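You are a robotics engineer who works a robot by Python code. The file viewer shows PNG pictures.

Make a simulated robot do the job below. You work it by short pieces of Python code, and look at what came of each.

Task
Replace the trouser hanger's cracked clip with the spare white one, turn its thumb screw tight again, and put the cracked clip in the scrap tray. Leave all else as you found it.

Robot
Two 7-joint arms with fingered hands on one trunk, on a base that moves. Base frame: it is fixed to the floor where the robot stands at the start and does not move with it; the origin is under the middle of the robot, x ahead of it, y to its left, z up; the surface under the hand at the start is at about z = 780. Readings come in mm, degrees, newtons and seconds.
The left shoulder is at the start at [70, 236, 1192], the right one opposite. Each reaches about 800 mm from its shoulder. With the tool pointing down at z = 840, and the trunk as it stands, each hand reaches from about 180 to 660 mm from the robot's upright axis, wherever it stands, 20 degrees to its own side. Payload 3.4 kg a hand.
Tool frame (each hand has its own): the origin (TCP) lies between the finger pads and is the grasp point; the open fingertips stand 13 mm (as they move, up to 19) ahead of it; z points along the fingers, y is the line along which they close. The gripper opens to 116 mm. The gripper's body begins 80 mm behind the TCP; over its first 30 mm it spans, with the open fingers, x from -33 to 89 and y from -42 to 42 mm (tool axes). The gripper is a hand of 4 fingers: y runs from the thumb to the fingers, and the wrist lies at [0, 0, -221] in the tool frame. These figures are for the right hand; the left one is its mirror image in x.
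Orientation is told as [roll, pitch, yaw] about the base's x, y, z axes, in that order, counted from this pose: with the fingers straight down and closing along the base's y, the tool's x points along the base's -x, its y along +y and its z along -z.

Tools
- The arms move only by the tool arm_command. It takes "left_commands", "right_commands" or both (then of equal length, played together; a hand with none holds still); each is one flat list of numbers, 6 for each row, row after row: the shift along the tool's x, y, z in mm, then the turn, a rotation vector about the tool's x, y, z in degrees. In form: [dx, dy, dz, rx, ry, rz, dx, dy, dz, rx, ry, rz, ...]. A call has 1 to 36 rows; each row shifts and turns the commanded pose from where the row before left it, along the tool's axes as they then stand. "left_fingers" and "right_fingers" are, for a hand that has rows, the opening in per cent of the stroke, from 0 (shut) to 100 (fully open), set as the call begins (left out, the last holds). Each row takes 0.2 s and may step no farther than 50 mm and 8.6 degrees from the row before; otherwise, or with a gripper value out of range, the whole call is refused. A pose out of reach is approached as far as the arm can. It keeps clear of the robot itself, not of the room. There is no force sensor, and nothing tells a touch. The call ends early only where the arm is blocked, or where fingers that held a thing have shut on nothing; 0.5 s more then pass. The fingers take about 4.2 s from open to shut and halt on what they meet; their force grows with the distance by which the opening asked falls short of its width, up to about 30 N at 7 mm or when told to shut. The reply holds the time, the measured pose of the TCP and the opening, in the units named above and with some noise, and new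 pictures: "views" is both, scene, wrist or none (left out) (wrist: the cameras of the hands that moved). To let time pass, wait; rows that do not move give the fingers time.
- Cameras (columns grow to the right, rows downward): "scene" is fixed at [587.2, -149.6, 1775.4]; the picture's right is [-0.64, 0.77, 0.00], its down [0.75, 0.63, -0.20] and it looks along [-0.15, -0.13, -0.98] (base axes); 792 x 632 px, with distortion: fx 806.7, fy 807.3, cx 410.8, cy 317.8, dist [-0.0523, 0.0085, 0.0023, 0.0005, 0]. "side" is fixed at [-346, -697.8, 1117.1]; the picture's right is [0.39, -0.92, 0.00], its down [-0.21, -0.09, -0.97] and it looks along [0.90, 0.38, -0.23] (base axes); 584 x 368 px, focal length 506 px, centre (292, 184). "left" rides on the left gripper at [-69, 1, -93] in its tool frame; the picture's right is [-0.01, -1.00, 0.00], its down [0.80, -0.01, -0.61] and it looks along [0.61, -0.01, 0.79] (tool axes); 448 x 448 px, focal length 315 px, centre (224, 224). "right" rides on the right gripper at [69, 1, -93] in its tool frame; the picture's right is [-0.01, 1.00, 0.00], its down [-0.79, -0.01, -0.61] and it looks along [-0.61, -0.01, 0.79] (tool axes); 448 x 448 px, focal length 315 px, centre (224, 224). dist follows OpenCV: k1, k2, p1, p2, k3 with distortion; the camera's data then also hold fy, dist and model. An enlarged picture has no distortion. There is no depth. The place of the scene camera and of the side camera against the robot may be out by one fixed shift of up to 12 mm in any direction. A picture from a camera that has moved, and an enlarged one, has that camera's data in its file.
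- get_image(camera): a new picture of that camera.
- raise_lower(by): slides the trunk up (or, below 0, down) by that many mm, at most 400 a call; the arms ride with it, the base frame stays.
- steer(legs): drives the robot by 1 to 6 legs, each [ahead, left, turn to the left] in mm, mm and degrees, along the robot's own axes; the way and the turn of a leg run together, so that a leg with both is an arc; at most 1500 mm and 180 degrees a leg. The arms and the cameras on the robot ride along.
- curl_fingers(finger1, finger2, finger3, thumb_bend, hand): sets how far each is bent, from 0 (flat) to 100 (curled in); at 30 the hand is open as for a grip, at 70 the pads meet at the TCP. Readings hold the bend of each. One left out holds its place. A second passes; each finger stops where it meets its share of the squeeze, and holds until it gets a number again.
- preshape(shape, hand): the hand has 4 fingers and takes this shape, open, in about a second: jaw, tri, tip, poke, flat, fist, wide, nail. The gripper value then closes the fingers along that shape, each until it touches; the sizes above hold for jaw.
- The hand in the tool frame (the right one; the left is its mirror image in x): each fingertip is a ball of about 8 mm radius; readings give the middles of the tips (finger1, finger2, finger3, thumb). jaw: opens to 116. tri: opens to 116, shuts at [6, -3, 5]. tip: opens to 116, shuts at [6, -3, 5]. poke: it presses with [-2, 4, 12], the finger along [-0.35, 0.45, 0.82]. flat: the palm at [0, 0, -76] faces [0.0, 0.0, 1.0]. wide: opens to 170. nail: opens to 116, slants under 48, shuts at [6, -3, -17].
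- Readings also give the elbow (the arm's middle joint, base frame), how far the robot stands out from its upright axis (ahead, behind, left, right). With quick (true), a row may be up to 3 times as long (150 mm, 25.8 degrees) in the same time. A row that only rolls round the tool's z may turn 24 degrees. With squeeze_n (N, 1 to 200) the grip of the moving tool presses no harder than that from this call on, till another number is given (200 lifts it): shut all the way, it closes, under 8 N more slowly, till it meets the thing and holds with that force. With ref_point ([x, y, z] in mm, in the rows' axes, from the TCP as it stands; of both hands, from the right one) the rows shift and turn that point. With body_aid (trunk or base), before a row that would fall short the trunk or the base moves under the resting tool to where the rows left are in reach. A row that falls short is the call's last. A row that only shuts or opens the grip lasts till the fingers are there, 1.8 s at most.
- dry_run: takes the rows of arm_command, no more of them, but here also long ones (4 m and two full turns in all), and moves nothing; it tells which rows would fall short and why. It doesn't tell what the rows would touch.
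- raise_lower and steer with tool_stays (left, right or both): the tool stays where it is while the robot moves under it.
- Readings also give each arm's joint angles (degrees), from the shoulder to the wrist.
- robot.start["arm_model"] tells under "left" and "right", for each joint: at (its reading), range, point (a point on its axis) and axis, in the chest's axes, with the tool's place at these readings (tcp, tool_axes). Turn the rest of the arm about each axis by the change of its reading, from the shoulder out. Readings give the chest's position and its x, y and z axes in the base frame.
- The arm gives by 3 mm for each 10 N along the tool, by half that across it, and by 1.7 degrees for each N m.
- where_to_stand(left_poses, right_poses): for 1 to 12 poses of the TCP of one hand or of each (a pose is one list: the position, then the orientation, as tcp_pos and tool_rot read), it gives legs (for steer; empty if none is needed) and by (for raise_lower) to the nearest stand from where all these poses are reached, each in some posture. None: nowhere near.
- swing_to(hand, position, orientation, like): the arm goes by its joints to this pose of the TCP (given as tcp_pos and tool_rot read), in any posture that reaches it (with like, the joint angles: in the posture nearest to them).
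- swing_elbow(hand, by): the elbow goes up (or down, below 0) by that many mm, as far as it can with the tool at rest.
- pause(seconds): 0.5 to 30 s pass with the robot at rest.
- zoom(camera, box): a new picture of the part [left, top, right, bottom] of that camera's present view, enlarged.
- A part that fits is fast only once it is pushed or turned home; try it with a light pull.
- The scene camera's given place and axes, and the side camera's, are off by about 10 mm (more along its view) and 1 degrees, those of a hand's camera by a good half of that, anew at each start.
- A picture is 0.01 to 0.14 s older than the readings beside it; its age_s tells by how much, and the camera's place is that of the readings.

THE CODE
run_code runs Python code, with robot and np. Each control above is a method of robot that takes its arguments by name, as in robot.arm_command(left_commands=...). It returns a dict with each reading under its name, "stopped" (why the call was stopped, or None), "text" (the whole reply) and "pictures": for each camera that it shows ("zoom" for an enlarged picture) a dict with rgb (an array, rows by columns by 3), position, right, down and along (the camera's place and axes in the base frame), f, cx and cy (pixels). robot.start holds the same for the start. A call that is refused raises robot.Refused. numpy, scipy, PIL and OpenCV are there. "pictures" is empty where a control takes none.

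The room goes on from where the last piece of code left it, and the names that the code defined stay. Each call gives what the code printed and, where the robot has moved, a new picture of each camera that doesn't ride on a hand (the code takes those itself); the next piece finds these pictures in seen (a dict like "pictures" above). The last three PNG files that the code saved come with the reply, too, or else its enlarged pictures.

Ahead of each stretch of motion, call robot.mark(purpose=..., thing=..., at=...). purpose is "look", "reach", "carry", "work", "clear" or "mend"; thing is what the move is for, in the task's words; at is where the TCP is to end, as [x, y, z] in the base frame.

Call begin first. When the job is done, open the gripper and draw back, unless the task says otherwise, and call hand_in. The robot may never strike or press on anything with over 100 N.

Request:
begin()

```text
The code runs in /workdir/runs/start0.
time: 0.0
left_tcp_pos: [411.3, 5.2, 1060.2]
left_tool_rot: [0.1, -0.1, 0.1]
left_opening: 116.0
left_shape: jaw
left_bend: [30.0, 30.0, 30.0, 30.0]
left_fingertips: [[-18.8, 66.1, 5.2], [18.1, 66.1, 4.9], [19.3, -65.9, 4.5], [-19.5, -66.0, 4.9]]
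left_joint angles: [90.9, 17.6, -75.2, 99.0, -86.9, 104.7, -8.1]
left_elbow: [340.9, 293.5, 1202.6]
right_tcp_pos: [367.2, -303.2, 1090.2]
right_tool_rot: [0.1, 0.1, -0.1]
right_opening: 115.8
right_shape: jaw
right_bend: [30.0, 30.0, 30.0, 30.0]
right_fingertips: [[18.4, 65.6, 4.7], [-19.2, 65.9, 5.1], [-19.7, -65.7, 4.9], [18.8, -66.2, 5.5]]
right_joint angles: [-4.2, 120.8, 17.3, 123.6, -57.9, 82.5, 127.4]
right_elbow: [107.0, -467.2, 1340.0]
trunk travel left (down, up): [-698.0, 242.0]
robot x, y, heading: [0.2, 0.2, -0.1]
stands out: [507.0, 263.0, 352.0, 546.0]
chest position: [2.4, -1.2, 1191.8]
chest axes: [[1.0, 0.0, -0.0024], [0.0, 1.0, 0.0011], [0.0024, -0.0011, 1.0]]
at 0 s; pictures: scene, side
```

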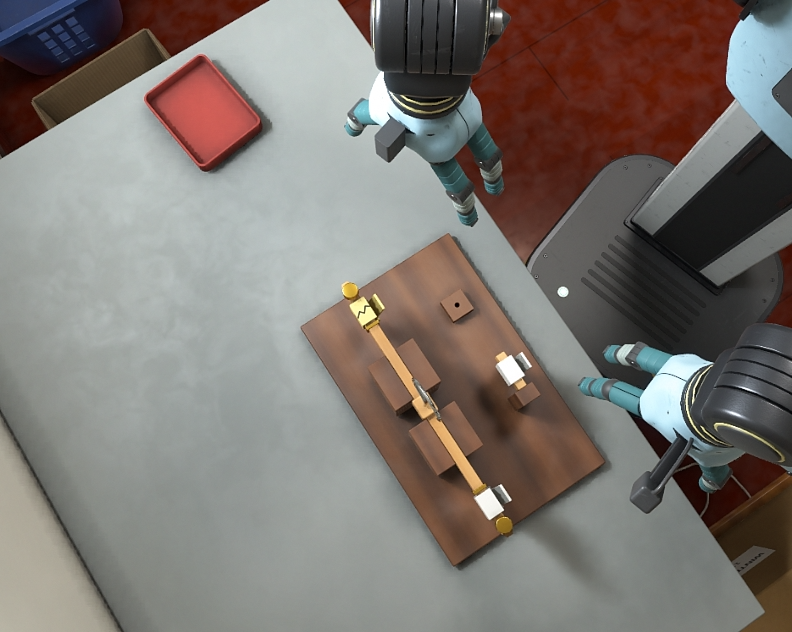

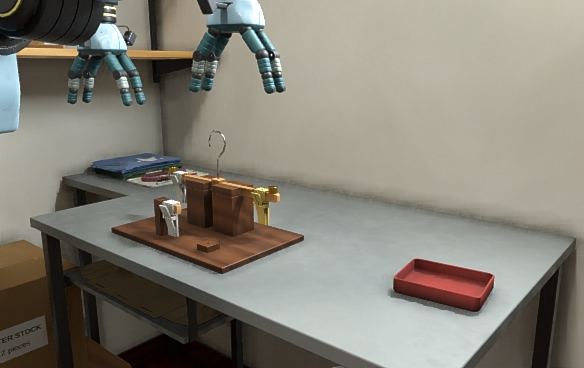

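```python
from PIL import Image
import json
print(robot.start.keys())
print(robot.start["arm_model"])
def save(p,name):
    Image.fromarray(np.asarray(p['rgb']).astype(np.uint8)).save(name)
def zm(cam,box,name):
    r=robot.zoom(camera=cam,box=box)
    p=r['pictures']['zoom']; save(p,name); return p
z1=zm('scene',[320,260,420,360],'z1.png')
z2=zm('scene',[430,280,560,420],'z2.png')
z3=zm('side',[140,155,300,265],'z3.png')
print({k:v for k,v in z1.items() if k!='rgb'}, z1['rgb'].shape)
```

```text
dict_keys(['stopped', 'text', 'time', 'left_tcp_pos', 'left_tool_rot', 'left_opening', 'left_shape', 'left_bend', 'left_fingertips', 'left_joint angles', 'left_elbow', 'right_tcp_pos', 'right_tool_rot', 'right_opening', 'right_shape', 'right_bend', 'right_fingertips', 'right_joint angles', 'right_elbow', 'trunk travel left (down, up)', 'robot x, y, heading', 'stands out', 'chest position', 'chest axes', 'pictures', 'arm_model'])
{'left': {'at': [90.9, 17.58, -75.22, 99.0, -86.87, 104.72, -8.1], 'range': [[-66.0, 170.0], [-23.0, 147.0], [-147.0, 147.0], [2.0, 144.0], [-164.0, 164.0], [-115.0, 115.0], [-172.0, 172.0]], 'point': [[67.2, 170.5, 0.1], [67.2, 237.4, 0.0], [145.4, 262.2, 1.4], [336.1, 293.6, 12.1], [377.5, 205.0, 38.6], [405.3, 7.5, 91.3], [405.6, 7.4, 36.3]], 'axis': [[0.0, -1.0, 0.0011], [-0.0182, 0.0011, 0.9998], [-0.9531, -0.302, -0.017], [0.0946, -0.2442, -0.9651], [-0.1348, 0.9574, -0.2555], [0.99, 0.1407, 0.0048], [-0.0049, 0.0008, 1.0]], 'slides': [False, False, False, False, False, False, False], 'tcp': [406.4, 7.3, -130.1], 'tool_axes': [[-1.0, 0.0002, -0.0049], [0.0002, 1.0, -0.0008], [0.0049, -0.0008, -1.0]]}, 'right': {'at': [-4.24, 120.8, 17.28, 123.61, -57.93, 82.49, 127.4], 'range': [[-66.0, 170.0], [-23.0, 147.0], [-147.0, 147.0], [2.0, 144.0], [-164.0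, 164.0], [-115.0, 115.0], [-172.0, 172.0]], 'point': [[67.2, -167.9, 0.4], [67.2, -234.8, 0.5], [70.2, -305.2, 42.5], [105.0, -465.2, 145.8], [197.9, -424.8, 148.5], [360.5, -300.6, 122.0], [360.7, -300.6, 67.0]], 'axis': [[0.0, -1.0, 0.0011], [-0.9974, 0.0001, 0.0716], [0.0366, -0.8584, 0.5116], [-0.2376, 0.4898, 0.8388], [0.7882, 0.602, -0.1283], [-0.6073, 0.7945, -0.003], [0.0038, -0.0008, -1.0]], 'slides': [False, False, False, False, False, False, False], 'tcp': [361.4, -300.8, -99.4], 'tool_axes': [[-1.0, 0.0002, -0.0038], [0.0002, 1.0, -0.0008], [0.0038, -0.0008, -1.0]]}}
{'position': array([ 587.2, -149.6, 1775.4]), 'right': array([-0.6428,  0.766 ,  0.    ]), 'down': array([ 0.7511,  0.6303, -0.1965]), 'along': array([-0.1505, -0.1263, -0.9805]), 'f': 5097.1, 'cx': 654.2, 'cy': 365.6, 'age_s': 0.084} (632, 792, 3)
at 0 s; pictures: z1.png, z2.png, z3.png
```

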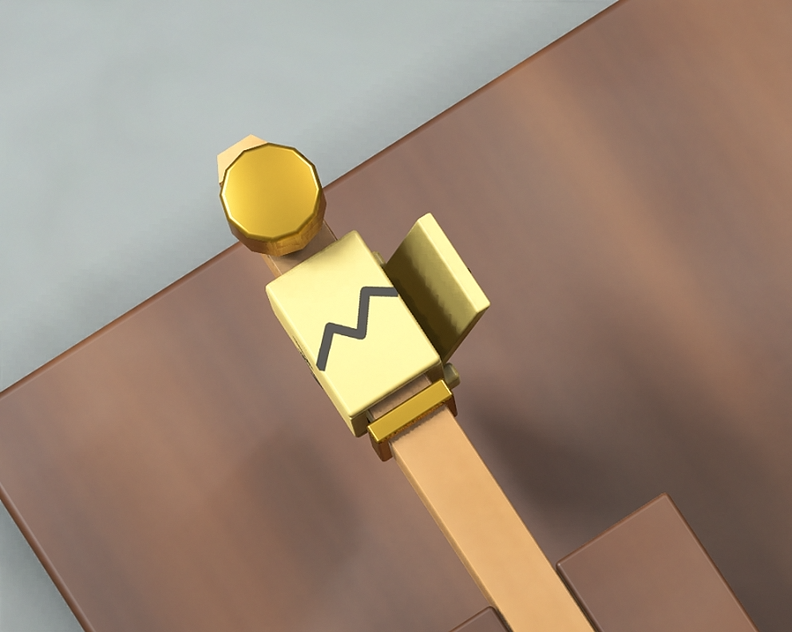

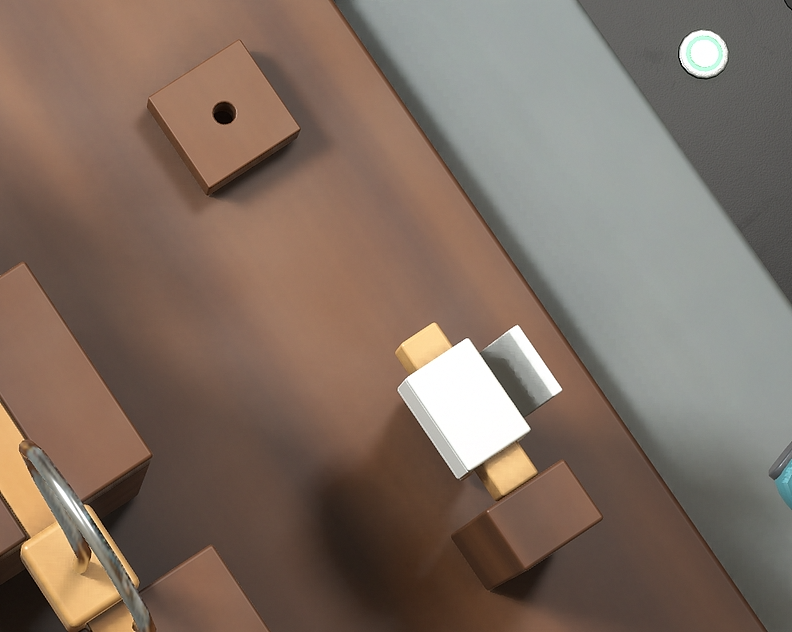

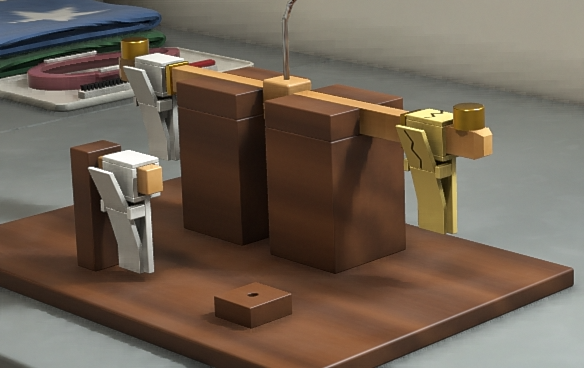

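```python
z4=zm('side',[235,175,295,235],'z4.png')
z5=zm('side',[145,190,205,245],'z5.png')
z6=zm('scene',[450,460,550,560],'z6.png')
for z in (z4,z5,z6): print({k:v for k,v in z.items() if k!='rgb'}, z['rgb'].shape)
```

```text
{'position': array([-346. , -697.8, 1117.1]), 'right': array([ 0.3943, -0.919 ,  0.    ]), 'down': array([-0.2083, -0.0894, -0.974 ]), 'along': array([ 0.895 ,  0.3841, -0.2267]), 'f': 3100.6, 'cx': 457.6, 'cy': 55.2, 'age_s': 0.072} (368, 584, 3)
{'position': array([-346. , -697.8, 1117.1]), 'right': array([ 0.3943, -0.919 ,  0.    ]), 'down': array([-0.2083, -0.0894, -0.974 ]), 'along': array([ 0.895 ,  0.3841, -0.2267]), 'f': 3382.5, 'cx': 1074.8, 'cy': -40.1, 'age_s': 0.072} (368, 584, 3)
{'position': array([ 587.2, -149.6, 1775.4]), 'right': array([-0.6428,  0.766 ,  0.    ]), 'down': array([ 0.7511,  0.6303, -0.1965]), 'along': array([-0.1505, -0.1263, -0.9805]), 'f': 5062.8, 'cx': -165.8, 'cy': -892.4, 'age_s': 0.084} (632, 792, 3)
at 0 s; pictures: z4.png, z5.png, z6.png
```

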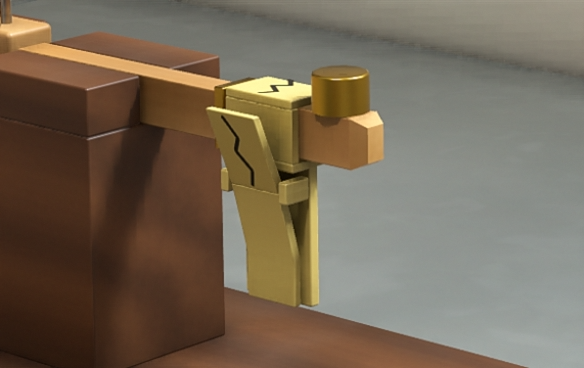

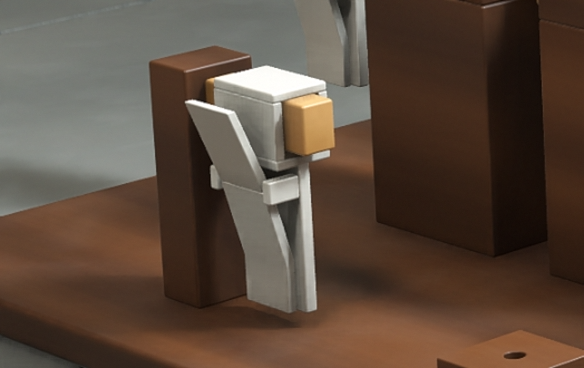

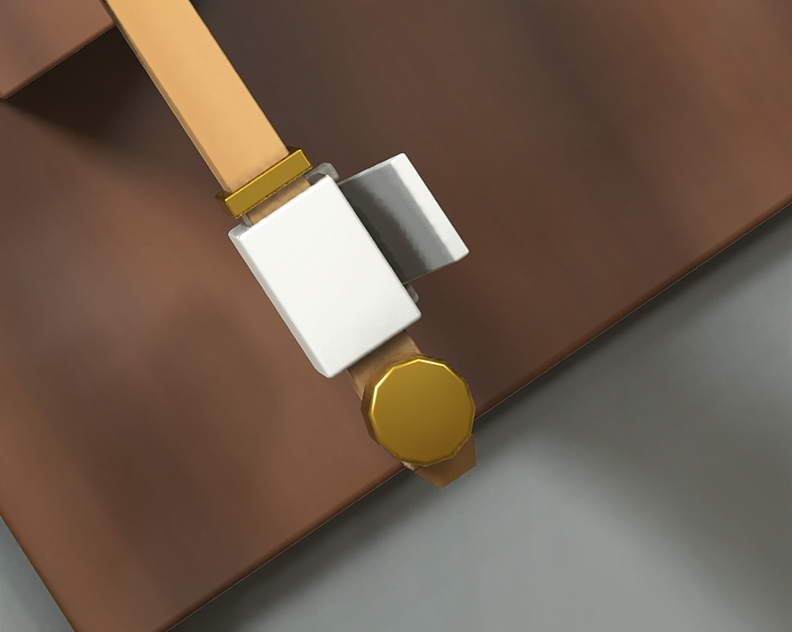

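```python
def ray(p,u,v):
    d=np.array(p['right'])*(u-p['cx'])/p['f']+np.array(p['down'])*(v-p['cy'])/p.get('fy',p['f'])+np.array(p['along'])
    return np.array(p['position'],float), d/np.linalg.norm(d)
def tri(*obs):
    A=np.zeros((3,3));b=np.zeros(3);R=[]
    for p,u,v in obs:
        o,d=ray(p,u,v);M=np.eye(3)-np.outer(d,d);A+=M;b+=M@o;R.append((o,M))
    x=np.linalg.solve(A,b)
    return x.round(1),[round(float(np.linalg.norm(M@(x-o))),1) for o,M in R]
def atz(p,u,v,z):
    o,d=ray(p,u,v);return (o+d*(z-o[2])/d[2]).round(1)
def proj(p,x):
    d=np.array(x,float)-np.array(p['position']);w=d@np.array(p['along'])
    return np.array([p['cx']+p['f']*(d@np.array(p['right']))/w,p['cy']+p.get('fy',p['f'])*(d@np.array(p['down']))/w]).round(1)
print('screw top',tri((z1,271,192),(z4,340,72)))
print('hole',tri((z2,224,113),(z5,515,355)))
print('clip top c',tri((z1,353,325),(z4,270,90)))
print('spare top c',tri((z2,466,405),(z5,270,80)))
print('post top c',tri((z2,545,515),(z5,200,58)))
for c in ('left','right'):
    r=robot.get_image(camera=c); p=r['pictures'][c]; save(p,c+'.png'); print({k:v for k,v in p.items() if k!='rgb'}); globals()['s_'+c]=p
```

```text
screw top (array([ 468. , -322.8,  905.1]), [11.4, 11.4])
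hole (array([ 384.9, -232.6,  810.1]), [10.0, 10.0])
clip top c (array([ 475. , -297.2,  895.4]), [12.5, 12.5])
spare top c (array([ 415.5, -133.9,  867.1]), [9.1, 9.1])
post top c (array([ 424.8, -102.1,  867.8]), [8.5, 8.5])
{'position': array([ 480.1,    5.8, 1153.7]), 'right': array([ 0.0101, -1.    , -0.0027]), 'down': array([-0.7945, -0.0097,  0.6072]), 'along': array([-0.6072, -0.004 , -0.7946]), 'f': 314.9, 'cx': 224.0, 'cy': 224.0, 'age_s': 0.034}
{'position': array([ 297.8, -303.4, 1183.5]), 'right': array([0.0095, 1.    , 0.0013]), 'down': array([ 0.7944, -0.0083,  0.6073]), 'along': array([ 0.6073, -0.0047, -0.7944]), 'f': 314.9, 'cx': 224.0, 'cy': 224.0, 'age_s': 0.024}
at 0 s; pictures: left.png, right.png
```

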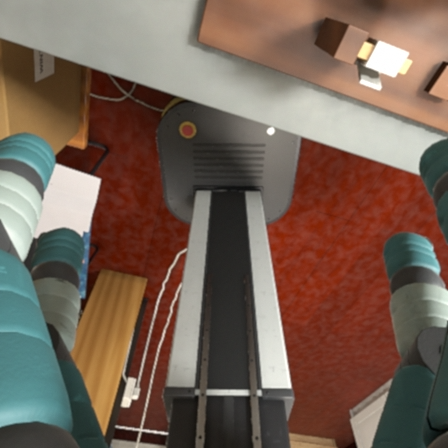

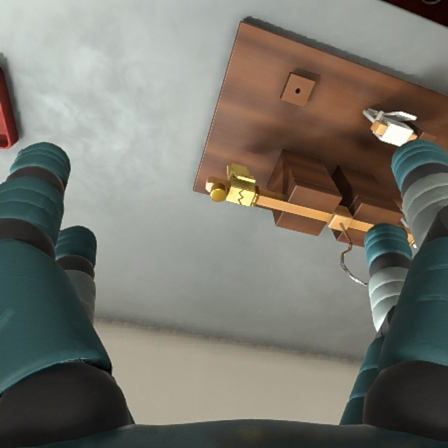

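```python
r1=zm('right',[190,145,270,225],'r1.png')
r2=zm('right',[270,50,430,170],'r2.png')
l1=zm('left',[310,0,448,120],'l1.png')
for z in (r1,r2,l1): print({k:v for k,v in z.items() if k!='rgb'}, z['rgb'].shape)
```

```text
{'position': array([ 297.8, -303.4, 1183.5]), 'right': array([0.0095, 1.    , 0.0013]), 'down': array([ 0.7944, -0.0083,  0.6073]), 'along': array([ 0.6073, -0.0047, -0.7944]), 'f': 1763.4, 'cx': 190.4, 'cy': 442.4, 'age_s': 0.024} (448, 448, 3)
{'position': array([ 297.8, -303.4, 1183.5]), 'right': array([0.0095, 1.    , 0.0013]), 'down': array([ 0.7944, -0.0083,  0.6073]), 'along': array([ 0.6073, -0.0047, -0.7944]), 'f': 881.7, 'cx': -128.8, 'cy': 543.2, 'age_s': 0.024} (448, 448, 3)
{'position': array([ 480.1,    5.8, 1153.7]), 'right': array([ 0.0101, -1.    , -0.0027]), 'down': array([-0.7945, -0.0097,  0.6072]), 'along': array([-0.6072, -0.004 , -0.7946]), 'f': 1022.3, 'cx': -279.2, 'cy': 727.2, 'age_s': 0.034} (448, 448, 3)
at 0 s; pictures: r1.png, r2.png, l1.png
```

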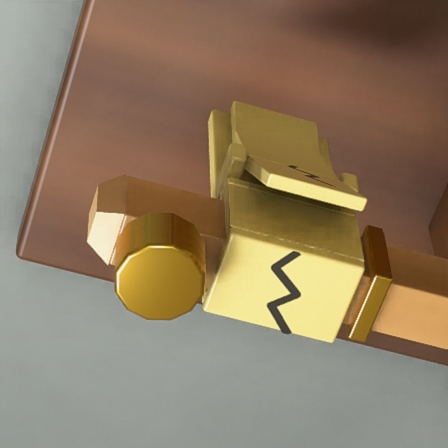

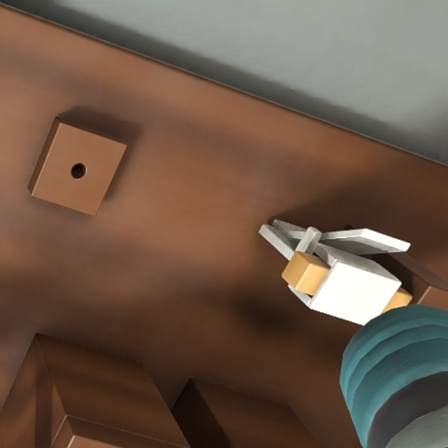

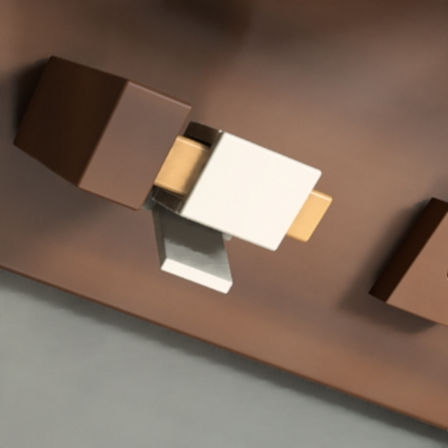

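```python
z7=zm('scene',[290,220,620,580],'z7.png')
z8=zm('side',[100,120,320,280],'z8.png')
z9=zm('scene',[130,40,280,185],'z9.png')
print('screw top',tri((z1,271,192),(r1,159,282)))
print('hole',tri((z2,224,113),(r2,78.5,170.5)))
for a,b in [((355,229),(230,233)),((441,358),(365,261)),((352,417),(335,343)),((266,286),(204,312))]:
    print(tri((z1,*a),(r1,*b)))
for a,b,c in [((470,338),(276,250),(338,262)),((530,428),(181,214),(401,282)),((467,471),(223,131),None),((404,380),(321,171),(310,306))]:
    print(tri((z2,*a),(l1,*b)), tri((z2,*a),(r2,*c)) if c else None, tri((l1,*b),(r2,*c)) if c else None)
```

```text
screw top (array([ 471.8, -320.7,  913. ]), [10.8, 10.8])
hole (array([ 391.9, -232.4,  837.7]), [7.2, 7.2])
(array([ 466. , -307.2,  905.9]), [10.4, 10.4])
(array([ 473.1, -281.6,  904.8]), [9.9, 9.9])
(array([ 491.3, -286.5,  904.7]), [10.0, 10.0])
(array([ 483.8, -312.3,  904.7]), [10.6, 10.6])
(array([ 407.6, -151.4,  841.7]), [5.6, 5.6]) (array([ 408.1, -148.3,  887.1]), [4.0, 4.0]) (array([ 415.8, -136.2,  867.5]), [3.5, 3.5])
(array([ 415.2, -124.5,  835.6]), [5.9, 5.9]) (array([ 415.8, -123.2,  885.6]), [3.8, 3.8]) (array([ 423.9, -109.9,  866.2]), [3.4, 3.4])
(array([ 435.5, -129.5,  838.6]), [6.5, 6.5]) None None
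(array([ 427.5, -157.1,  842. ]), [5.8, 5.8]) (array([ 425.5, -153.1,  884.7]), [5.4, 5.4]) (array([ 433.5, -141.2,  866.7]), [4.2, 4.2])
at 0 s; pictures: z7.png, z8.png, z9.png
```

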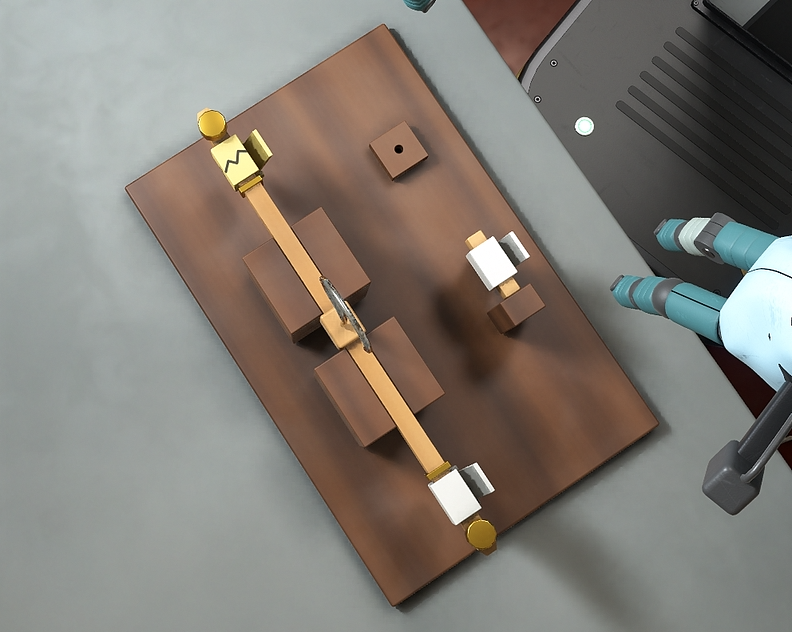

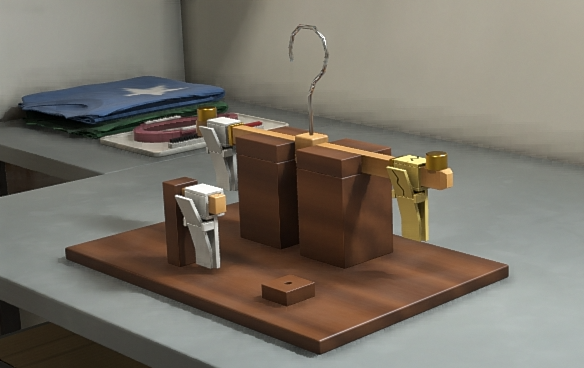

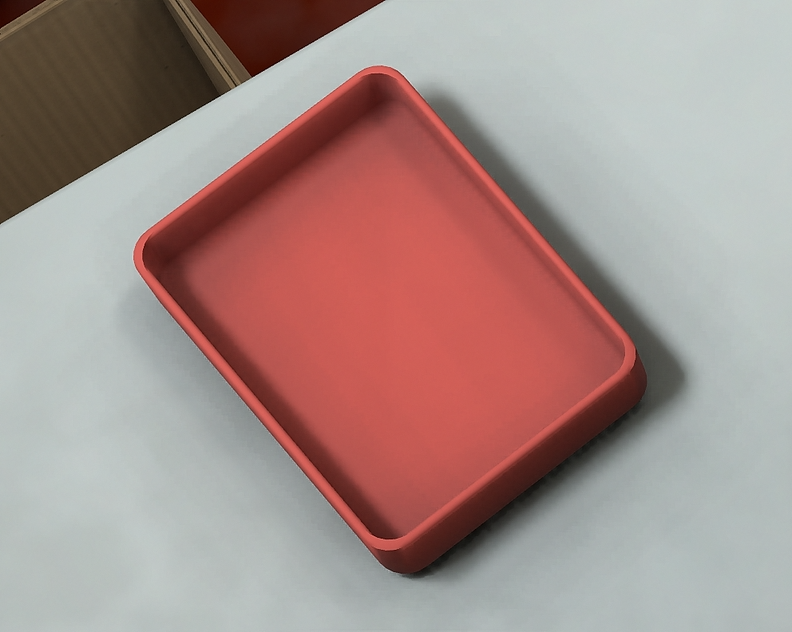

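```python
from scipy.spatial.transform import Rotation as Rot
from PIL import ImageDraw
R0=np.diag([-1.,1,-1])
def Rm(rpy): return Rot.from_euler('xyz',rpy,degrees=True).as_matrix()@R0
def tips(r,h):
    return np.array(r[h+'_tcp_pos'])+np.array(r[h+'_fingertips'])@Rm(r[h+'_tool_rot']).T
def ov(p,name,pts=(),rad=None,scale=1,segs=()):
    im=Image.fromarray(np.asarray(p['rgb']).astype(np.uint8)); im=im.resize((im.width*scale,im.height*scale),Image.LANCZOS); d=ImageDraw.Draw(im)
    for i,x in enumerate(pts):
        u,v=proj(p,x)*scale; w=(np.array(x)-p['position'])@p['along']
        d.line([u-4,v,u+4,v],fill=(255,0,0)); d.line([u,v-4,u,v+4],fill=(255,0,0))
        if rad: rr=rad*p['f']/w*scale; d.ellipse([u-rr,v-rr,u+rr,v+rr],outline=(255,0,0))
    for a,b in segs:
        d.line([*(proj(p,a)*scale),*(proj(p,b)*scale)],fill=(255,0,0))
    im.save(name)
S=robot.start
TL,TR=tips(S,'left'),tips(S,'right')
f1=zm('scene',[560,325,660,410],'f1.png'); ov(f1,'f1.png',TL,8)
f2=zm('scene',[430,160,530,240],'f2.png'); ov(f2,'f2.png',TR,8)
f3=zm('side',[180,50,300,110],'f3.png'); ov(f3,'f3.png',TR,8)
for p,T in((f1,TL),(f2,TR),(f3,TR)): print([proj(p,x) for x in T])
```

```text
[array([1217. , 1333.8]), array([1399.8, 1088.3]), array([512.6, 368.5]), array([317. , 614.7])]
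[array([602. , 377.4]), array([395.9, 622.3]), array([-486.8,  -76.9]), array([-275.3, -314.1])]
[array([ 90.3, 216.1]), array([151.5, 213.5]), array([503.6, 219.7]), array([453.6, 226.2])]
at 0 s; pictures: f1.png, f2.png, f3.png
```

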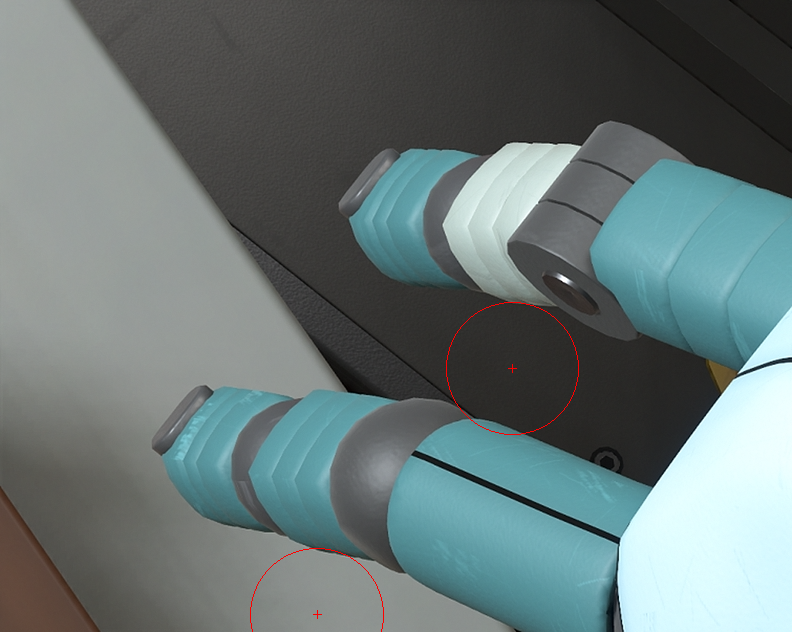

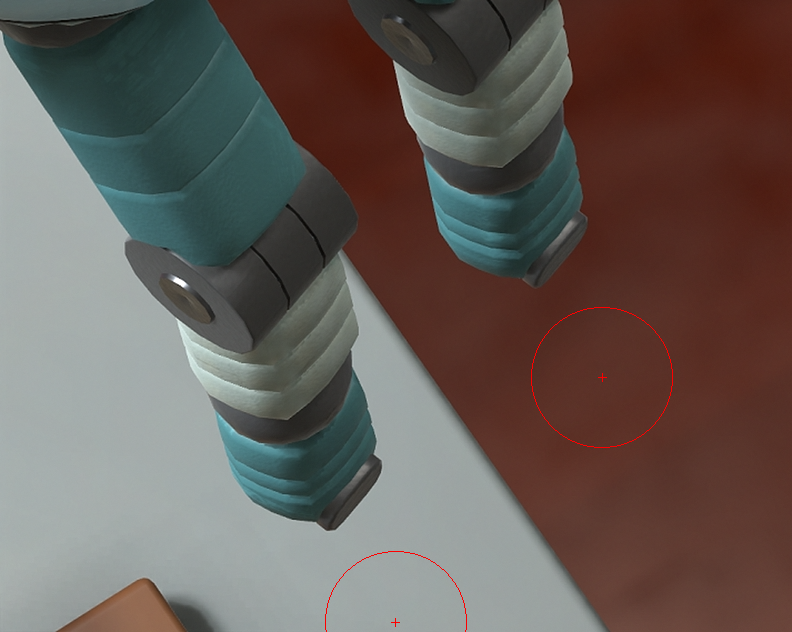

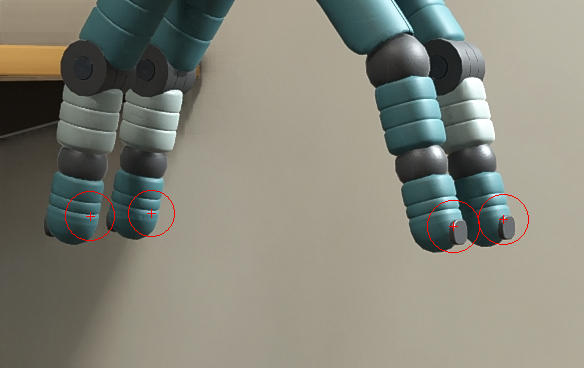

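```python
f4=zm('side',[55,55,155,115],'f4.png'); ov(f4,'f4.png',TL,8)
ov(s_left,'f5.png',TL,8,2); ov(s_right,'f6.png',TR,8,2)
for p,T in((f4,TL),(s_left,TL),(s_right,TR)): print([proj(p,x) for x in T])
```

```text
[array([205.3, 262.1]), array([121.1, 267.8]), array([438.5, 278. ]), array([520.4, 271.7])]
[array([ 33., 164.]), array([ 64.8, 245.2]), array([381.6, 250.2]), array([416.7, 165.7])]
[array([416.2, 167.8]), array([383.7, 248.4]), array([ 69.9, 251.3]), array([ 35.4, 168.2])]
at 0 s; pictures: f4.png, f5.png, f6.png
```

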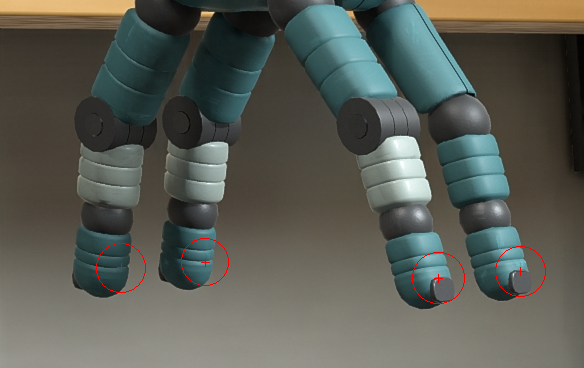

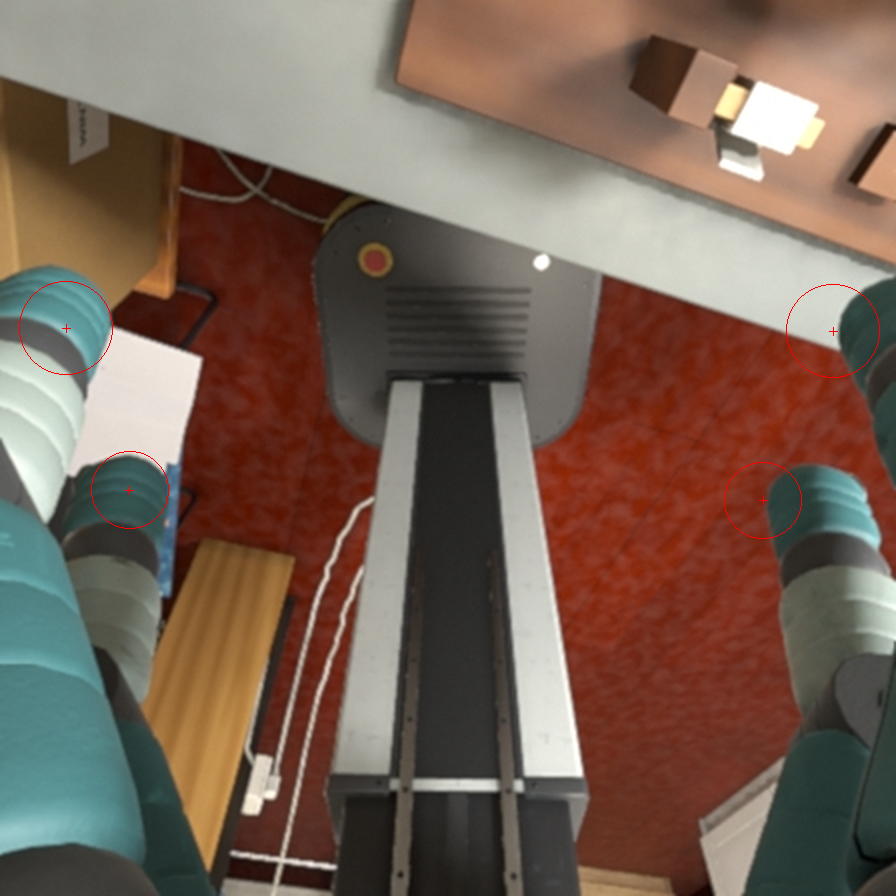

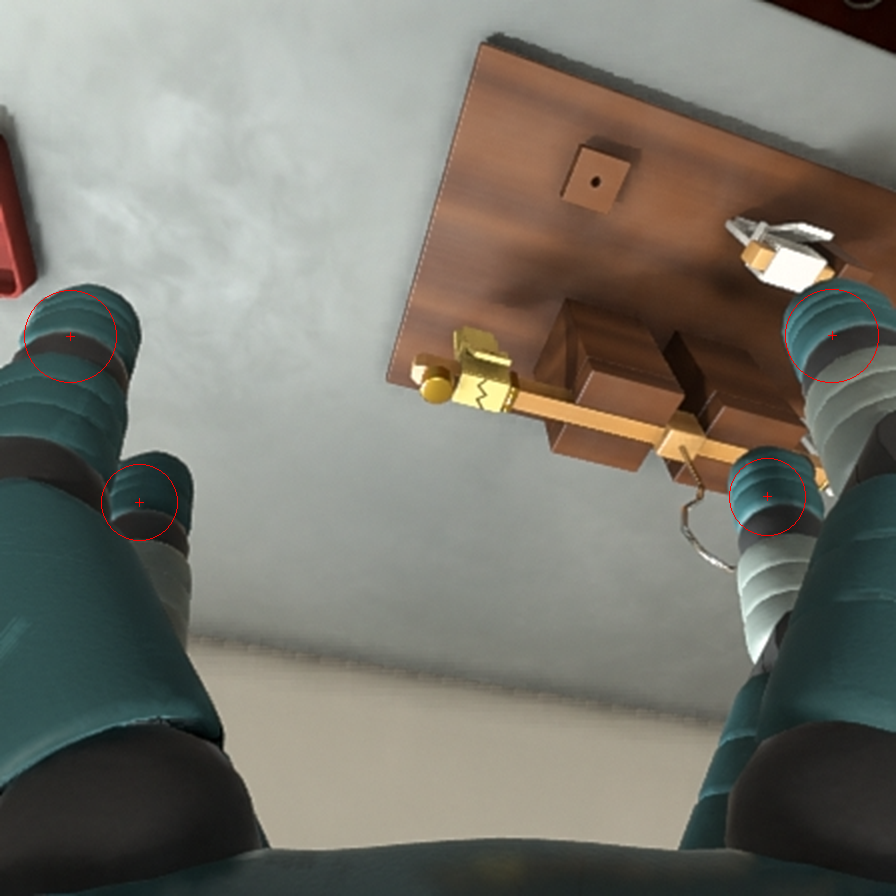

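```python
from scipy.optimize import least_squares
OBS=[]  # (cam, poseid, pic, landmark, u, v, sigma_px)
def ob(cam,pid,p,lm,u,v,s=2.0): OBS.append((cam,pid,p,lm,u,v,s))
def box(cam,pid,p,n,d,s=2.0,sc=1.0,bn=None):
    bn=bn or n
    for k,(u,v) in d.items(): ob(cam,pid,p,(n+'a'+k[0],bn+'b'+k[1],bn+'z'),u/sc,v/sc,s)
SCR=(0,0,'scz')
ob('scene',None,z1,SCR,271,192);ob('side',None,z4,SCR,340,72);ob('right','r0',r1,SCR,159,282)
ob('scene',None,z6,('s2a',0,'scz'),422,410);ob('side',None,z3,('s2a',0,'scz'),135,40)
H=('ha','hb','hz');ob('scene',None,z2,H,224,113);ob('side',None,z5,H,515,355);ob('right','r0',r2,H,78.5,170.5,1.5)
box('scene',None,z1,'c',{'00':(355,229),'10':(441,358),'11':(352,417),'01':(266,286)},3)
box('right','r0',r1,'c',{'00':(230,233),'10':(365,261),'11':(335,343),'01':(204,312)},3)
box('side',None,z4,'c',{'00':(291,100),'10':(226,88),'11':(266,76)},3)
box('scene',None,z2,'s',{'00':(470,338),'10':(530,428),'11':(467,471),'01':(404,380)})
box('left','l0',l1,'s',{'00':(276,250),'10':(181,214),'11':(223,131),'01':(321,171)})
box('right','r0',r2,'s',{'00':(338,262),'10':(401,282),'01':(310,306)})
box('side',None,z5,'s',{'00':(272,93),'10':(214,79),'11':(266,66),'01':(326,81)})
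box('scene',None,z7,'b',{'00':(384,24),'01':(125,188),'11':(394,606),'10':(657,425)})
box('side',None,z8,'b',{'00':(320,341),'01':(508,265),'10':(65,248)})
box('right','r0',s_right,'b',{'00':(482,43),'01':(387,379)},1,2)
box('left','l0',s_left,'b',{'10':(397,82)},1,2)
box('scene',None,z7,'k',{'00':(323,207),'10':(369,281),'01':(243,257),'11':(290,333)},1.5)
box('scene',None,z7,'m',{'00':(394,317),'10':(443,393),'01':(314,370),'11':(364,446)},1.5,bn='k')
box('side',None,z8,'k',{'00':(341,160),'10':(297,150),'01':(391,147)},1.5)
box('side',None,z8,'m',{'00':(276,147),'10':(237,138)},1.5,bn='k')
box('right','r0',s_right,'k',{'00':(590,371),'10':(684,396),'01':(551,450),'11':(638,471)},1,2)
box('right','r0',s_right,'m',{'00':(726,407)},1,2,bn='k')
box('scene',None,z2,'h',{'00':(240,40),'10':(300,129),'11':(208,190),'01':(148,100)})
box('right','r0',r2,'h',{'00':(60,122),'10':(127,144),'11':(95,215),'01':(31,195)})
box('scene',None,z2,'p',{'00':(564,461),'10':(602,517),'11':(527,568),'01':(488,511)})
box('left','l0',l1,'p',{'00':(138,209),'10':(79,186),'11':(128,80),'01':(191,105)})
box('side',None,z5,'p',{'00':(184,69),'10':(149,61),'11':(214,45),'01':(251,54)})
for cam,pid,p,T,uv,s in [('scene',None,f1,TL,{2:(423,226),3:(236,463)},10),('scene',None,f2,TR,{0:(499,203),1:(292,446)},10),
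   ('side',None,f3,TR,{0:(72,220),1:(133,215),2:(486,222),3:(436,226)},3),('side',None,f4,TL,{0:(185,266),1:(101,272),2:(421,283),3:(499,276)},3),
   ('left','l0',s_left,TL,{0:(26,161),1:(57.5,250),2:(407.5,256),3:(446,166.5)},3),('right','r0',s_right,TR,{0:(418,165.5),1:(386,244),2:(75,246.5),3:(42,168)},3)]:
    for i,(u,v) in uv.items(): ob(cam,pid,p,np.array(T[i]),u,v,s)
VAL={'x0':475,'y0':-310,'psi':-15}
def corr(p,cam,pid=None,V=None):
    V=V or VAL
    C=np.array([p['right'],p['down'],p['along']]).T
    c=np.array([V.get(f'{cam}{i}',0) for i in range(6)],float)
    if pid: c=c+np.array([V.get(f'{pid}_{i}',0) for i in range(6)])
    C2=C@Rot.from_rotvec(c[3:],degrees=True).as_matrix()
    q=dict(p); q['position']=np.array(p['position'])+C@c[:3]; q['right'],q['down'],q['along']=C2.T
    return q
def W(a,b,z,V=None):
    V=V or VAL; a,b,z=[V[t] if isinstance(t,str) else t for t in (a,b,z)]
    s,c=np.sin(np.radians(V['psi'])),np.cos(np.radians(V['psi']))
    return np.array([V['x0']+b*c-a*s,V['y0']+b*s+a*c,z])
def F(x):
    s,c=np.sin(np.radians(VAL['psi'])),np.cos(np.radians(VAL['psi'])); dx,dy=x[0]-VAL['x0'],x[1]-VAL['y0']
    return np.array([-dx*s+dy*c,dx*c+dy*s,x[2]]).round(2)
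def pj(p,x):
    d=x-p['position'];w=d@p['along']; return np.array([p['cx']+p['f']*(d@p['right'])/w,p['cy']+p['f']*(d@p['down'])/w])
def BA(show=True):
    pri={}
    for cam in('scene','side','left','right'):
        k=1 if cam in('scene','side') else .55
        for i in range(6): pri[f'{cam}{i}']=k*(10 if i<3 else 1)
    for o in OBS:
        if o[1]:
            for i in range(6): pri[f'{o[1]}_{i}']=.3 if i<3 else .1
        if isinstance(o[3],tuple):
            for j,t in enumerate(o[3]):
                if isinstance(t,str): VAL.setdefault(t,850 if j==2 else 0)
    for k in pri: VAL.setdefault(k,0)
    ks=list(VAL)
    def res(x):
        V=dict(zip(ks,x));out=[];cache={}
        for cam,pid,p,lm,u,v,s in OBS:
            if id(p) not in cache: cache[id(p)]=corr(p,cam,pid,V)
            X=W(*lm,V) if isinstance(lm,tuple) else lm
            out+=list((pj(cache[id(p)],X)-[u+.5,v+.5])/s)
        return np.array(out+[V[k]/s for k,s in pri.items()])
    r=least_squares(res,np.array([VAL[k] for k in ks],float),x_scale='jac')
    VAL.update(zip(ks,r.x)); sd=dict(zip(ks,np.sqrt(np.diag(np.linalg.pinv(r.jac.T@r.jac)))))
    if show: print(' '.join(f'{k}={VAL[k]:.2f}({sd[k]:.2f})' for k in ks if '_' not in k))
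    e=r.fun[:2*len(OBS)].reshape(-1,2); print('rms',np.sqrt((e**2).mean()))
    for o,x in zip(OBS,e):
        if np.abs(x).max()>2.2: print('out',o[0],o[1],o[3],o[4:6],x.round(1))
BA()
```

```text
x0=479.28(1.06) y0=-310.84(0.75) psi=-17.02(0.19) scz=899.84(1.00) s2a=299.57(0.94) ha=64.96(0.63) hb=-104.65(0.66) hz=804.20(1.22) ca0=11.73(0.38) cb0=-9.52(0.38) cz=890.85(1.00) ca1=39.41(0.39) cb1=9.30(0.39) sa0=154.09(0.60) sb0=-114.02(0.46) sz=864.04(0.87) sa1=181.42(0.63) sb1=-95.29(0.44) ba0=-18.66(0.74) bb0=-148.48(0.84) bz=791.11(1.49) bb1=68.65(1.06) ba1=318.02(1.27) ka0=80.50(0.59) kb0=-28.95(0.43) kz=887.53(1.04) ka1=136.76(0.68) kb1=29.58(0.48) ma0=163.61(0.75) ma1=218.60(0.90) ha0=50.37(0.58) hb0=-119.45(0.66) ha1=79.73(0.61) hb1=-89.59(0.62) pa0=192.51(0.65) pb0=-116.20(0.48) pz=865.34(0.86) pa1=209.22(0.67) pb1=-93.22(0.45) scene0=10.25(3.21) scene1=10.27(3.81) scene2=8.42(2.19) scene3=-0.61(0.29) scene4=0.13(0.23) scene5=0.23(0.18) side0=2.47(2.85) side1=-0.44(3.43) side2=-0.14(3.51) side3=-0.02(0.24) side4=0.17(0.20) side5=0.25(0.16) left0=-2.76(1.06) left1=-1.25(0.93) left2=9.89(0.82) left3=0.09(0.33) left4=-0.34(0.31) left5=-0.14(0.24) right0=-2.81(0.98) right1=0.55(0.95) right2=-2.35(0.91) right3=-0.32(0.28) right4=0.43(0.24) right5=0.04(0.20)
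rms 0.4692842656407466
at 0 s; pictures: none, as the robot has not moved
```

```python
cz1,cz2,cz6,cz7,cz9=[corr(p,'scene') for p in(z1,z2,z6,z7,z9)]
cz3,cz4,cz5,cz8=[corr(p,'side') for p in(z3,z4,z5,z8)]
cr1,cr2=[corr(p,'right','r0') for p in(r1,r2)]; cl1=corr(l1,'left','l0')
def T(*o):
    x,e=tri(*o); return F(x),e
def onpl(p,u,v,ax,val):
    o,d=ray(p,u,v); f0=F(o); f1_=F(o+1000*d); t=(val-f0[ax])/(f1_[ax]-f0[ax]); return (f0+t*(f1_-f0)).round(1)
print('knob dia',104*( (W(*SCR)-cz1['position'])@cz1['along'])/z1['f'], 59*((W(*SCR)-cz4['position'])@cz4['along'])/z4['f'])
print('knob bottom',onpl(cz4,341,110,1,0))
print('lever top outer a0',T((cz1,430,213),(cr1,272,174),(cz4,247,119)),'a1',T((cz1,491,306),(cr1,366,199),(cz4,206,109)))
print('spare lever top outer a0',T((cz2,519,325),(cl1,227,293),(cz5,227,114)),'a1',T((cz2,562,391),(cl1,161,270),(cz5,185,102)))
print('bar taper start top near',T((cr1,125,215),(cz4,349,120)),'bottom',T((cr1,127,176),(cz4,350,169)))
print('bar end top near',T((cr1,97,212),(cz4,368,128),(cz1,252,135)),'far',T((cr1,87,241),(cz4,383,124),(cz1,218,155)),'bottom near',T((cr1,98,184),(cz4,368,163)))
print('collar',T((cz1,441,380),(cr1,376,277)),T((cz1,452,397),(cr1,391,280)),T((cz1,380,442),(cr1,365,341)))
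print('stub end',T((cz2,434,322),(cl1,307,241),(cz5,304,106)),T((cz2,399,345),(cl1,332,197),(cz5,332,99)),onpl(cz5,305,156,1,-110))
print('clip bottom',onpl(cz4,312,306,0,14),onpl(cz4,296,306,0,14),onpl(cz5,307,312,0,156),onpl(cz5,290,312,0,156))
print('lever knee',onpl(cz4,278,193,0,14),'sleeve bottom',onpl(cz4,293,170,0,11.7))
print('hook top',onpl(cz8,308,25,1,0))
print('tray rim',[atz(cz9,u,v,805) for u,v in[(385,60),(645,355),(385,555),(128,255)]], atz(cz9,400,330,783))
csd=corr(S['pictures']['side'],'side')
print(tri((cz9,636,355),(csd,394,277)),tri((cz9,385,66),(csd,477,297)))
print(S['pictures']['side'].keys())
```

```text
knob dia 18.082731616778243 17.821110710868496
knob bottom [ -0.    0.  888.3]
lever top outer a0 (array([ 16.13, -22.59, 887.6 ]), [0.7, 0.4, 1.1]) a1 (array([ 35.35, -21.99, 887.2 ]), [0.2, 0.2, 0.1])
spare lever top outer a0 (array([ 158.06, -127.11,  860.7 ]), [0.1, 0.1, 0.1]) a1 (array([ 177.63, -127.03,  860.7 ]), [0.4, 0.3, 0.1])
bar taper start top near (array([ -8.64,  -5.8 , 887.8 ]), [0.1, 0.1]) bottom (array([ -8.64,  -5.8 , 872.5 ]), [0.0, 0.0])
bar end top near (array([-13.88,  -3.46, 885.6 ]), [0.1, 0.1, 0.0]) far (array([-14.09,   3.4 , 885.6 ]), [0.0, 0.1, 0.1]) bottom near (array([-14.04,  -3.63, 874.9 ]), [0.0, 0.0])
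collar (array([ 42.33,  -7.39, 890.  ]), [0.0, 0.0]) (array([ 45.71,  -7.27, 889.4 ]), [0.1, 0.1]) (array([ 45.66,   7.59, 890.  ]), [0.1, 0.1])
stub end (array([ 145.99, -109.82,  861.3 ]), [0.2, 0.3, 0.1]) (array([146.24, -99.44, 861.  ]), [0.6, 0.3, 0.4]) [ 146.5 -110.   846.6]
clip bottom [ 14.    0.9 823.1] [ 14.   -6.3 824.9] [ 156.  -105.4  796.8] [ 156.  -111.3  798.4]
lever knee [ 14.  -13.5 862.7] sleeve bottom [ 11.7  -9.2 869.4]
hook top [149.    0.  992.3]
tray rim [array([ 349.6, -686. ,  805. ]), array([ 370.6, -561.5,  805. ]), array([ 466.9, -578.5,  805. ]), array([ 446.1, -702.3,  805. ])] [ 407.5 -634.3  783. ]
(array([ 372.4, -562.7,  806. ]), [0.4, 0.4]) (array([ 351. , -683.3,  805.2]), [1.1, 1.1])
dict_keys(['position', 'right', 'down', 'along', 'f', 'cx', 'cy', 'age_s', 'rgb'])
at 0 s; pictures: none, as the robot has not moved
```

```python
L=[[479,-311,905,0,0,y] for y in(-170,-90,0,90,150)]
Rr=[[*W(26,-6,886),0,0,y] for y in(73,-107)]+[[*W(168,-111,859),0,0,y] for y in(73,-107)]+[[408,-632,855,0,0,y] for y in(73,-107)]
r=robot.where_to_stand(left_poses=L,right_poses=[[float(v) for v in p] for p in Rr]); print(r['text'])
```

```text
legs: [[150.0, -225.0, 0.0]]
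by: 0.0
at 0 s; pictures: scene, side
```

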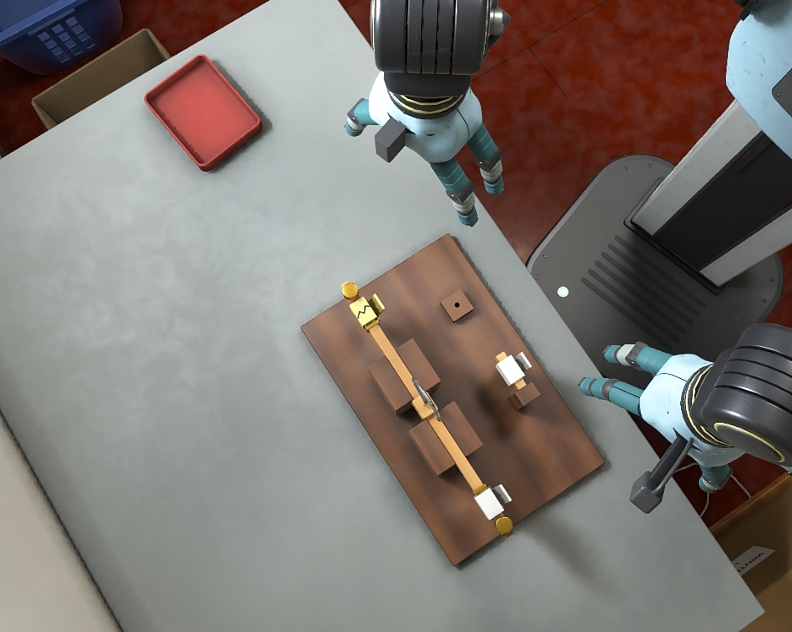

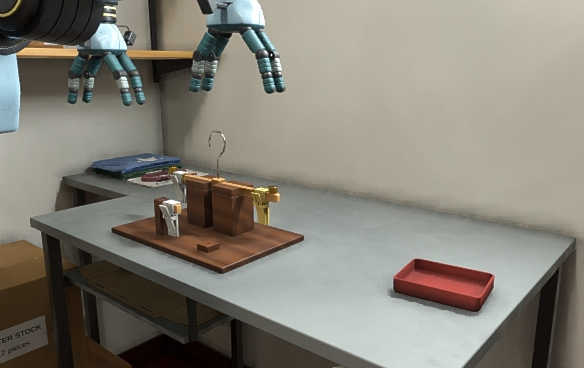

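```python
AM=S['arm_model']
def fk(h,q):
    m=AM[h]; R=np.eye(3); t=np.zeros(3); el=None
    for i in range(7):
        a=np.array(m['axis'][i]);a/=np.linalg.norm(a);p=np.array(m['point'][i])
        if i==3: el=R@p+t
        Ri=Rot.from_rotvec(a*np.radians(q[i]-m['at'][i])).as_matrix()
        t=t+R@(p-Ri@p); R=R@Ri
    return R@np.array(m['tcp'])+t, R@np.array(m['tool_axes']).T, el
def ik(h,pos,yaw,stand,cz=1192):
    Rz=Rot.from_euler('z',stand[2],degrees=True).as_matrix()
    p=Rz.T@(np.array(pos)-[stand[0],stand[1],cz]); Rt=Rz.T@Rm([0,0,yaw]); m=AM[h]; lo,hi=np.array(m['range']).T; lo=lo.copy();hi=hi.copy();lo[6]=-400;hi[6]=400
    def f(q):
        x,R,_=fk(h,q); return np.r_[x-p,300*Rot.from_matrix(R@Rt.T).as_rotvec(),0.01*(q-np.array(m['at']))]
    r=least_squares(f,m['at'],bounds=(lo,hi)); return r.x.round(0),round(np.linalg.norm(r.fun[:6]),1)
for st in[(0,-140,-22),(30,-190,-17)]:
    print(st)
    print(' L screw',ik('left',[479,-311,905],0,st))
    for n,p in[('clip',W(26,-6,886)),('spare',W(168,-111,859)),('tray',[408,-632,855])]:
        print(' R',n,ik('right',p,73,st),ik('right',p,-107,st)[0][6])
```

```text
(0, -140, -22)
 L screw (array([  79.,   13.,  -86.,   74., -101.,   88.,   -7.]), np.float64(0.0))
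 R clip (array([-66., 147.,  56., 111., -79.,  50.,  65.]), np.float64(155.2)) 245.0
 R spare (array([-66., 147.,  59., 127., -86.,  44.,  83.]), np.float64(237.7)) 263.0
 R tray (array([-66., 147.,  27.,  78., -52.,  49.,  15.]), np.float64(27.1)) 195.0
(30, -190, -17)
 L screw (array([  78.,   17.,  -87.,   87., -102.,   89.,   -4.]), np.float64(0.0))
 R clip (array([-66., 147.,  57., 115., -80.,  51.,  75.]), np.float64(138.4)) 255.0
 R spare (array([-66., 147.,  60., 129., -87.,  44.,  91.]), np.float64(238.5)) 271.0
 R tray (array([-66., 136.,  32.,  91., -68.,  52.,  30.]), np.float64(0.0)) 203.0
at 0 s; pictures: none, as the robot has not moved
```

```python
def ik(h,pos,yaw,stand,cz=1192,q0=None):
    Rz=Rot.from_euler('z',stand[2],degrees=True).as_matrix()
    p=Rz.T@(np.array(pos)-[stand[0],stand[1],cz]); Rt=Rz.T@Rm([0,0,yaw]); m=AM[h]; lo,hi=np.array(m['range']).T; lo=lo.copy();hi=hi.copy();lo[6]=-400;hi[6]=400
    q0=np.array(m['at'] if q0 is None else q0,float)
    def f(q):
        x,R,_=fk(h,q); return np.r_[x-p,300*Rot.from_matrix(R@Rt.T).as_rotvec(),0.01*(q-q0)]
    r=least_squares(f,q0,bounds=(lo,hi)); return r.x.round(0),float(round(np.linalg.norm(r.fun[:6]),1)),fk(h,r.x)[2].round(0)
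q0=[80,30,90,90,-80,90,0]
rng=np.random.default_rng(0)
st=(20,-160,-20)
for i in range(10):
    lo,hi=np.array(AM['right']['range']).T
    s=ik('right',W(26,-6,886),73,st,q0=rng.uniform(lo,hi))
    if s[1]<1: print(s)
print(fk('right',AM['right']['at']))
```

```text
(array([ 117.,  -17., -147.,   72.,  -30.,   49.,   47.]), 0.0, array([ 308., -140.,   94.]))
(array([  79.,    5.,  -91.,   72.,  -99.,   85., -295.]), 0.0, array([ 337., -229.,  -51.]))
(array([  88.,    4., -103.,   72.,  -88.,   76., -294.]), 0.0, array([ 342., -224.,  -15.]))
(array([  51.,   -5.,  -52.,   72.,   38., -108., -129.]), 0.0, array([ 289., -189., -155.]))
(array([ 361.4, -300.8,  -99.4]), array([[-1.0e+00,  2.0e-04,  3.8e-03],
       [ 2.0e-04,  1.0e+00, -8.0e-04],
       [-3.8e-03, -8.0e-04, -1.0e+00]]), array([ 105. , -465.2,  145.8]))
at 0 s; pictures: none, as the robot has not moved
```

```python
robot.mark(purpose='reach',thing='thumb screw of the cracked clip',at=[408,-296,1060])
r=robot.steer(legs=[[48,-155,-20]]); print(r['text']); LAST=r
def img(c,name=None):
    global LAST
    r=robot.get_image(camera=c); p=r['pictures'][c]
    if name: ov(p,name,scale=2 if c in('left','right') else 1)
    return p
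pl=img('left','pl.png'); pr=img('right','pr.png')
print(robot.get_image(camera='left')['text'])
```

```text
time: 2.2
left_tcp_pos: [408.4, -295.2, 1059.0]
left_tool_rot: [0.1, 0.0, -19.9]
left_opening: 116.0
left_shape: jaw
left_bend: [30.0, 30.0, 30.0, 30.0]
left_fingertips: [[-18.8, 66.1, 5.2], [18.1, 66.1, 4.9], [19.3, -65.9, 4.5], [-19.5, -66.0, 4.9]]
left_joint angles: [90.9, 17.6, -75.2, 99.0, -86.8, 104.8, -8.1]
left_elbow: [436.4, -1.8, 1199.8]
right_tcp_pos: [260.6, -570.7, 1089.4]
right_tool_rot: [0.0, 0.1, -19.9]
right_opening: 115.8
right_shape: jaw
right_bend: [30.0, 30.0, 30.0, 30.0]
right_fingertips: [[18.4, 65.6, 4.7], [-19.2, 65.9, 5.1], [-19.7, -65.7, 4.9], [18.8, -66.2, 5.5]]
right_joint angles: [-4.3, 120.8, 17.3, 123.6, -57.9, 82.5, 127.4]
right_elbow: [-39.9, -640.7, 1335.7]
trunk travel left (down, up): [-698.0, 242.0]
robot x, y, heading: [18.5, -161.4, -19.6]
stands out: [507.0, 263.0, 354.0, 545.0]
chest position: [20.4, -162.0, 1191.3]
chest axes: [[0.9401, -0.3409, -0.0022], [0.3409, 0.9401, 0.0002], [0.002, -0.001, 1.0]]
taken
at 2 s; pictures: scene, side, pl.png, pr.png
```

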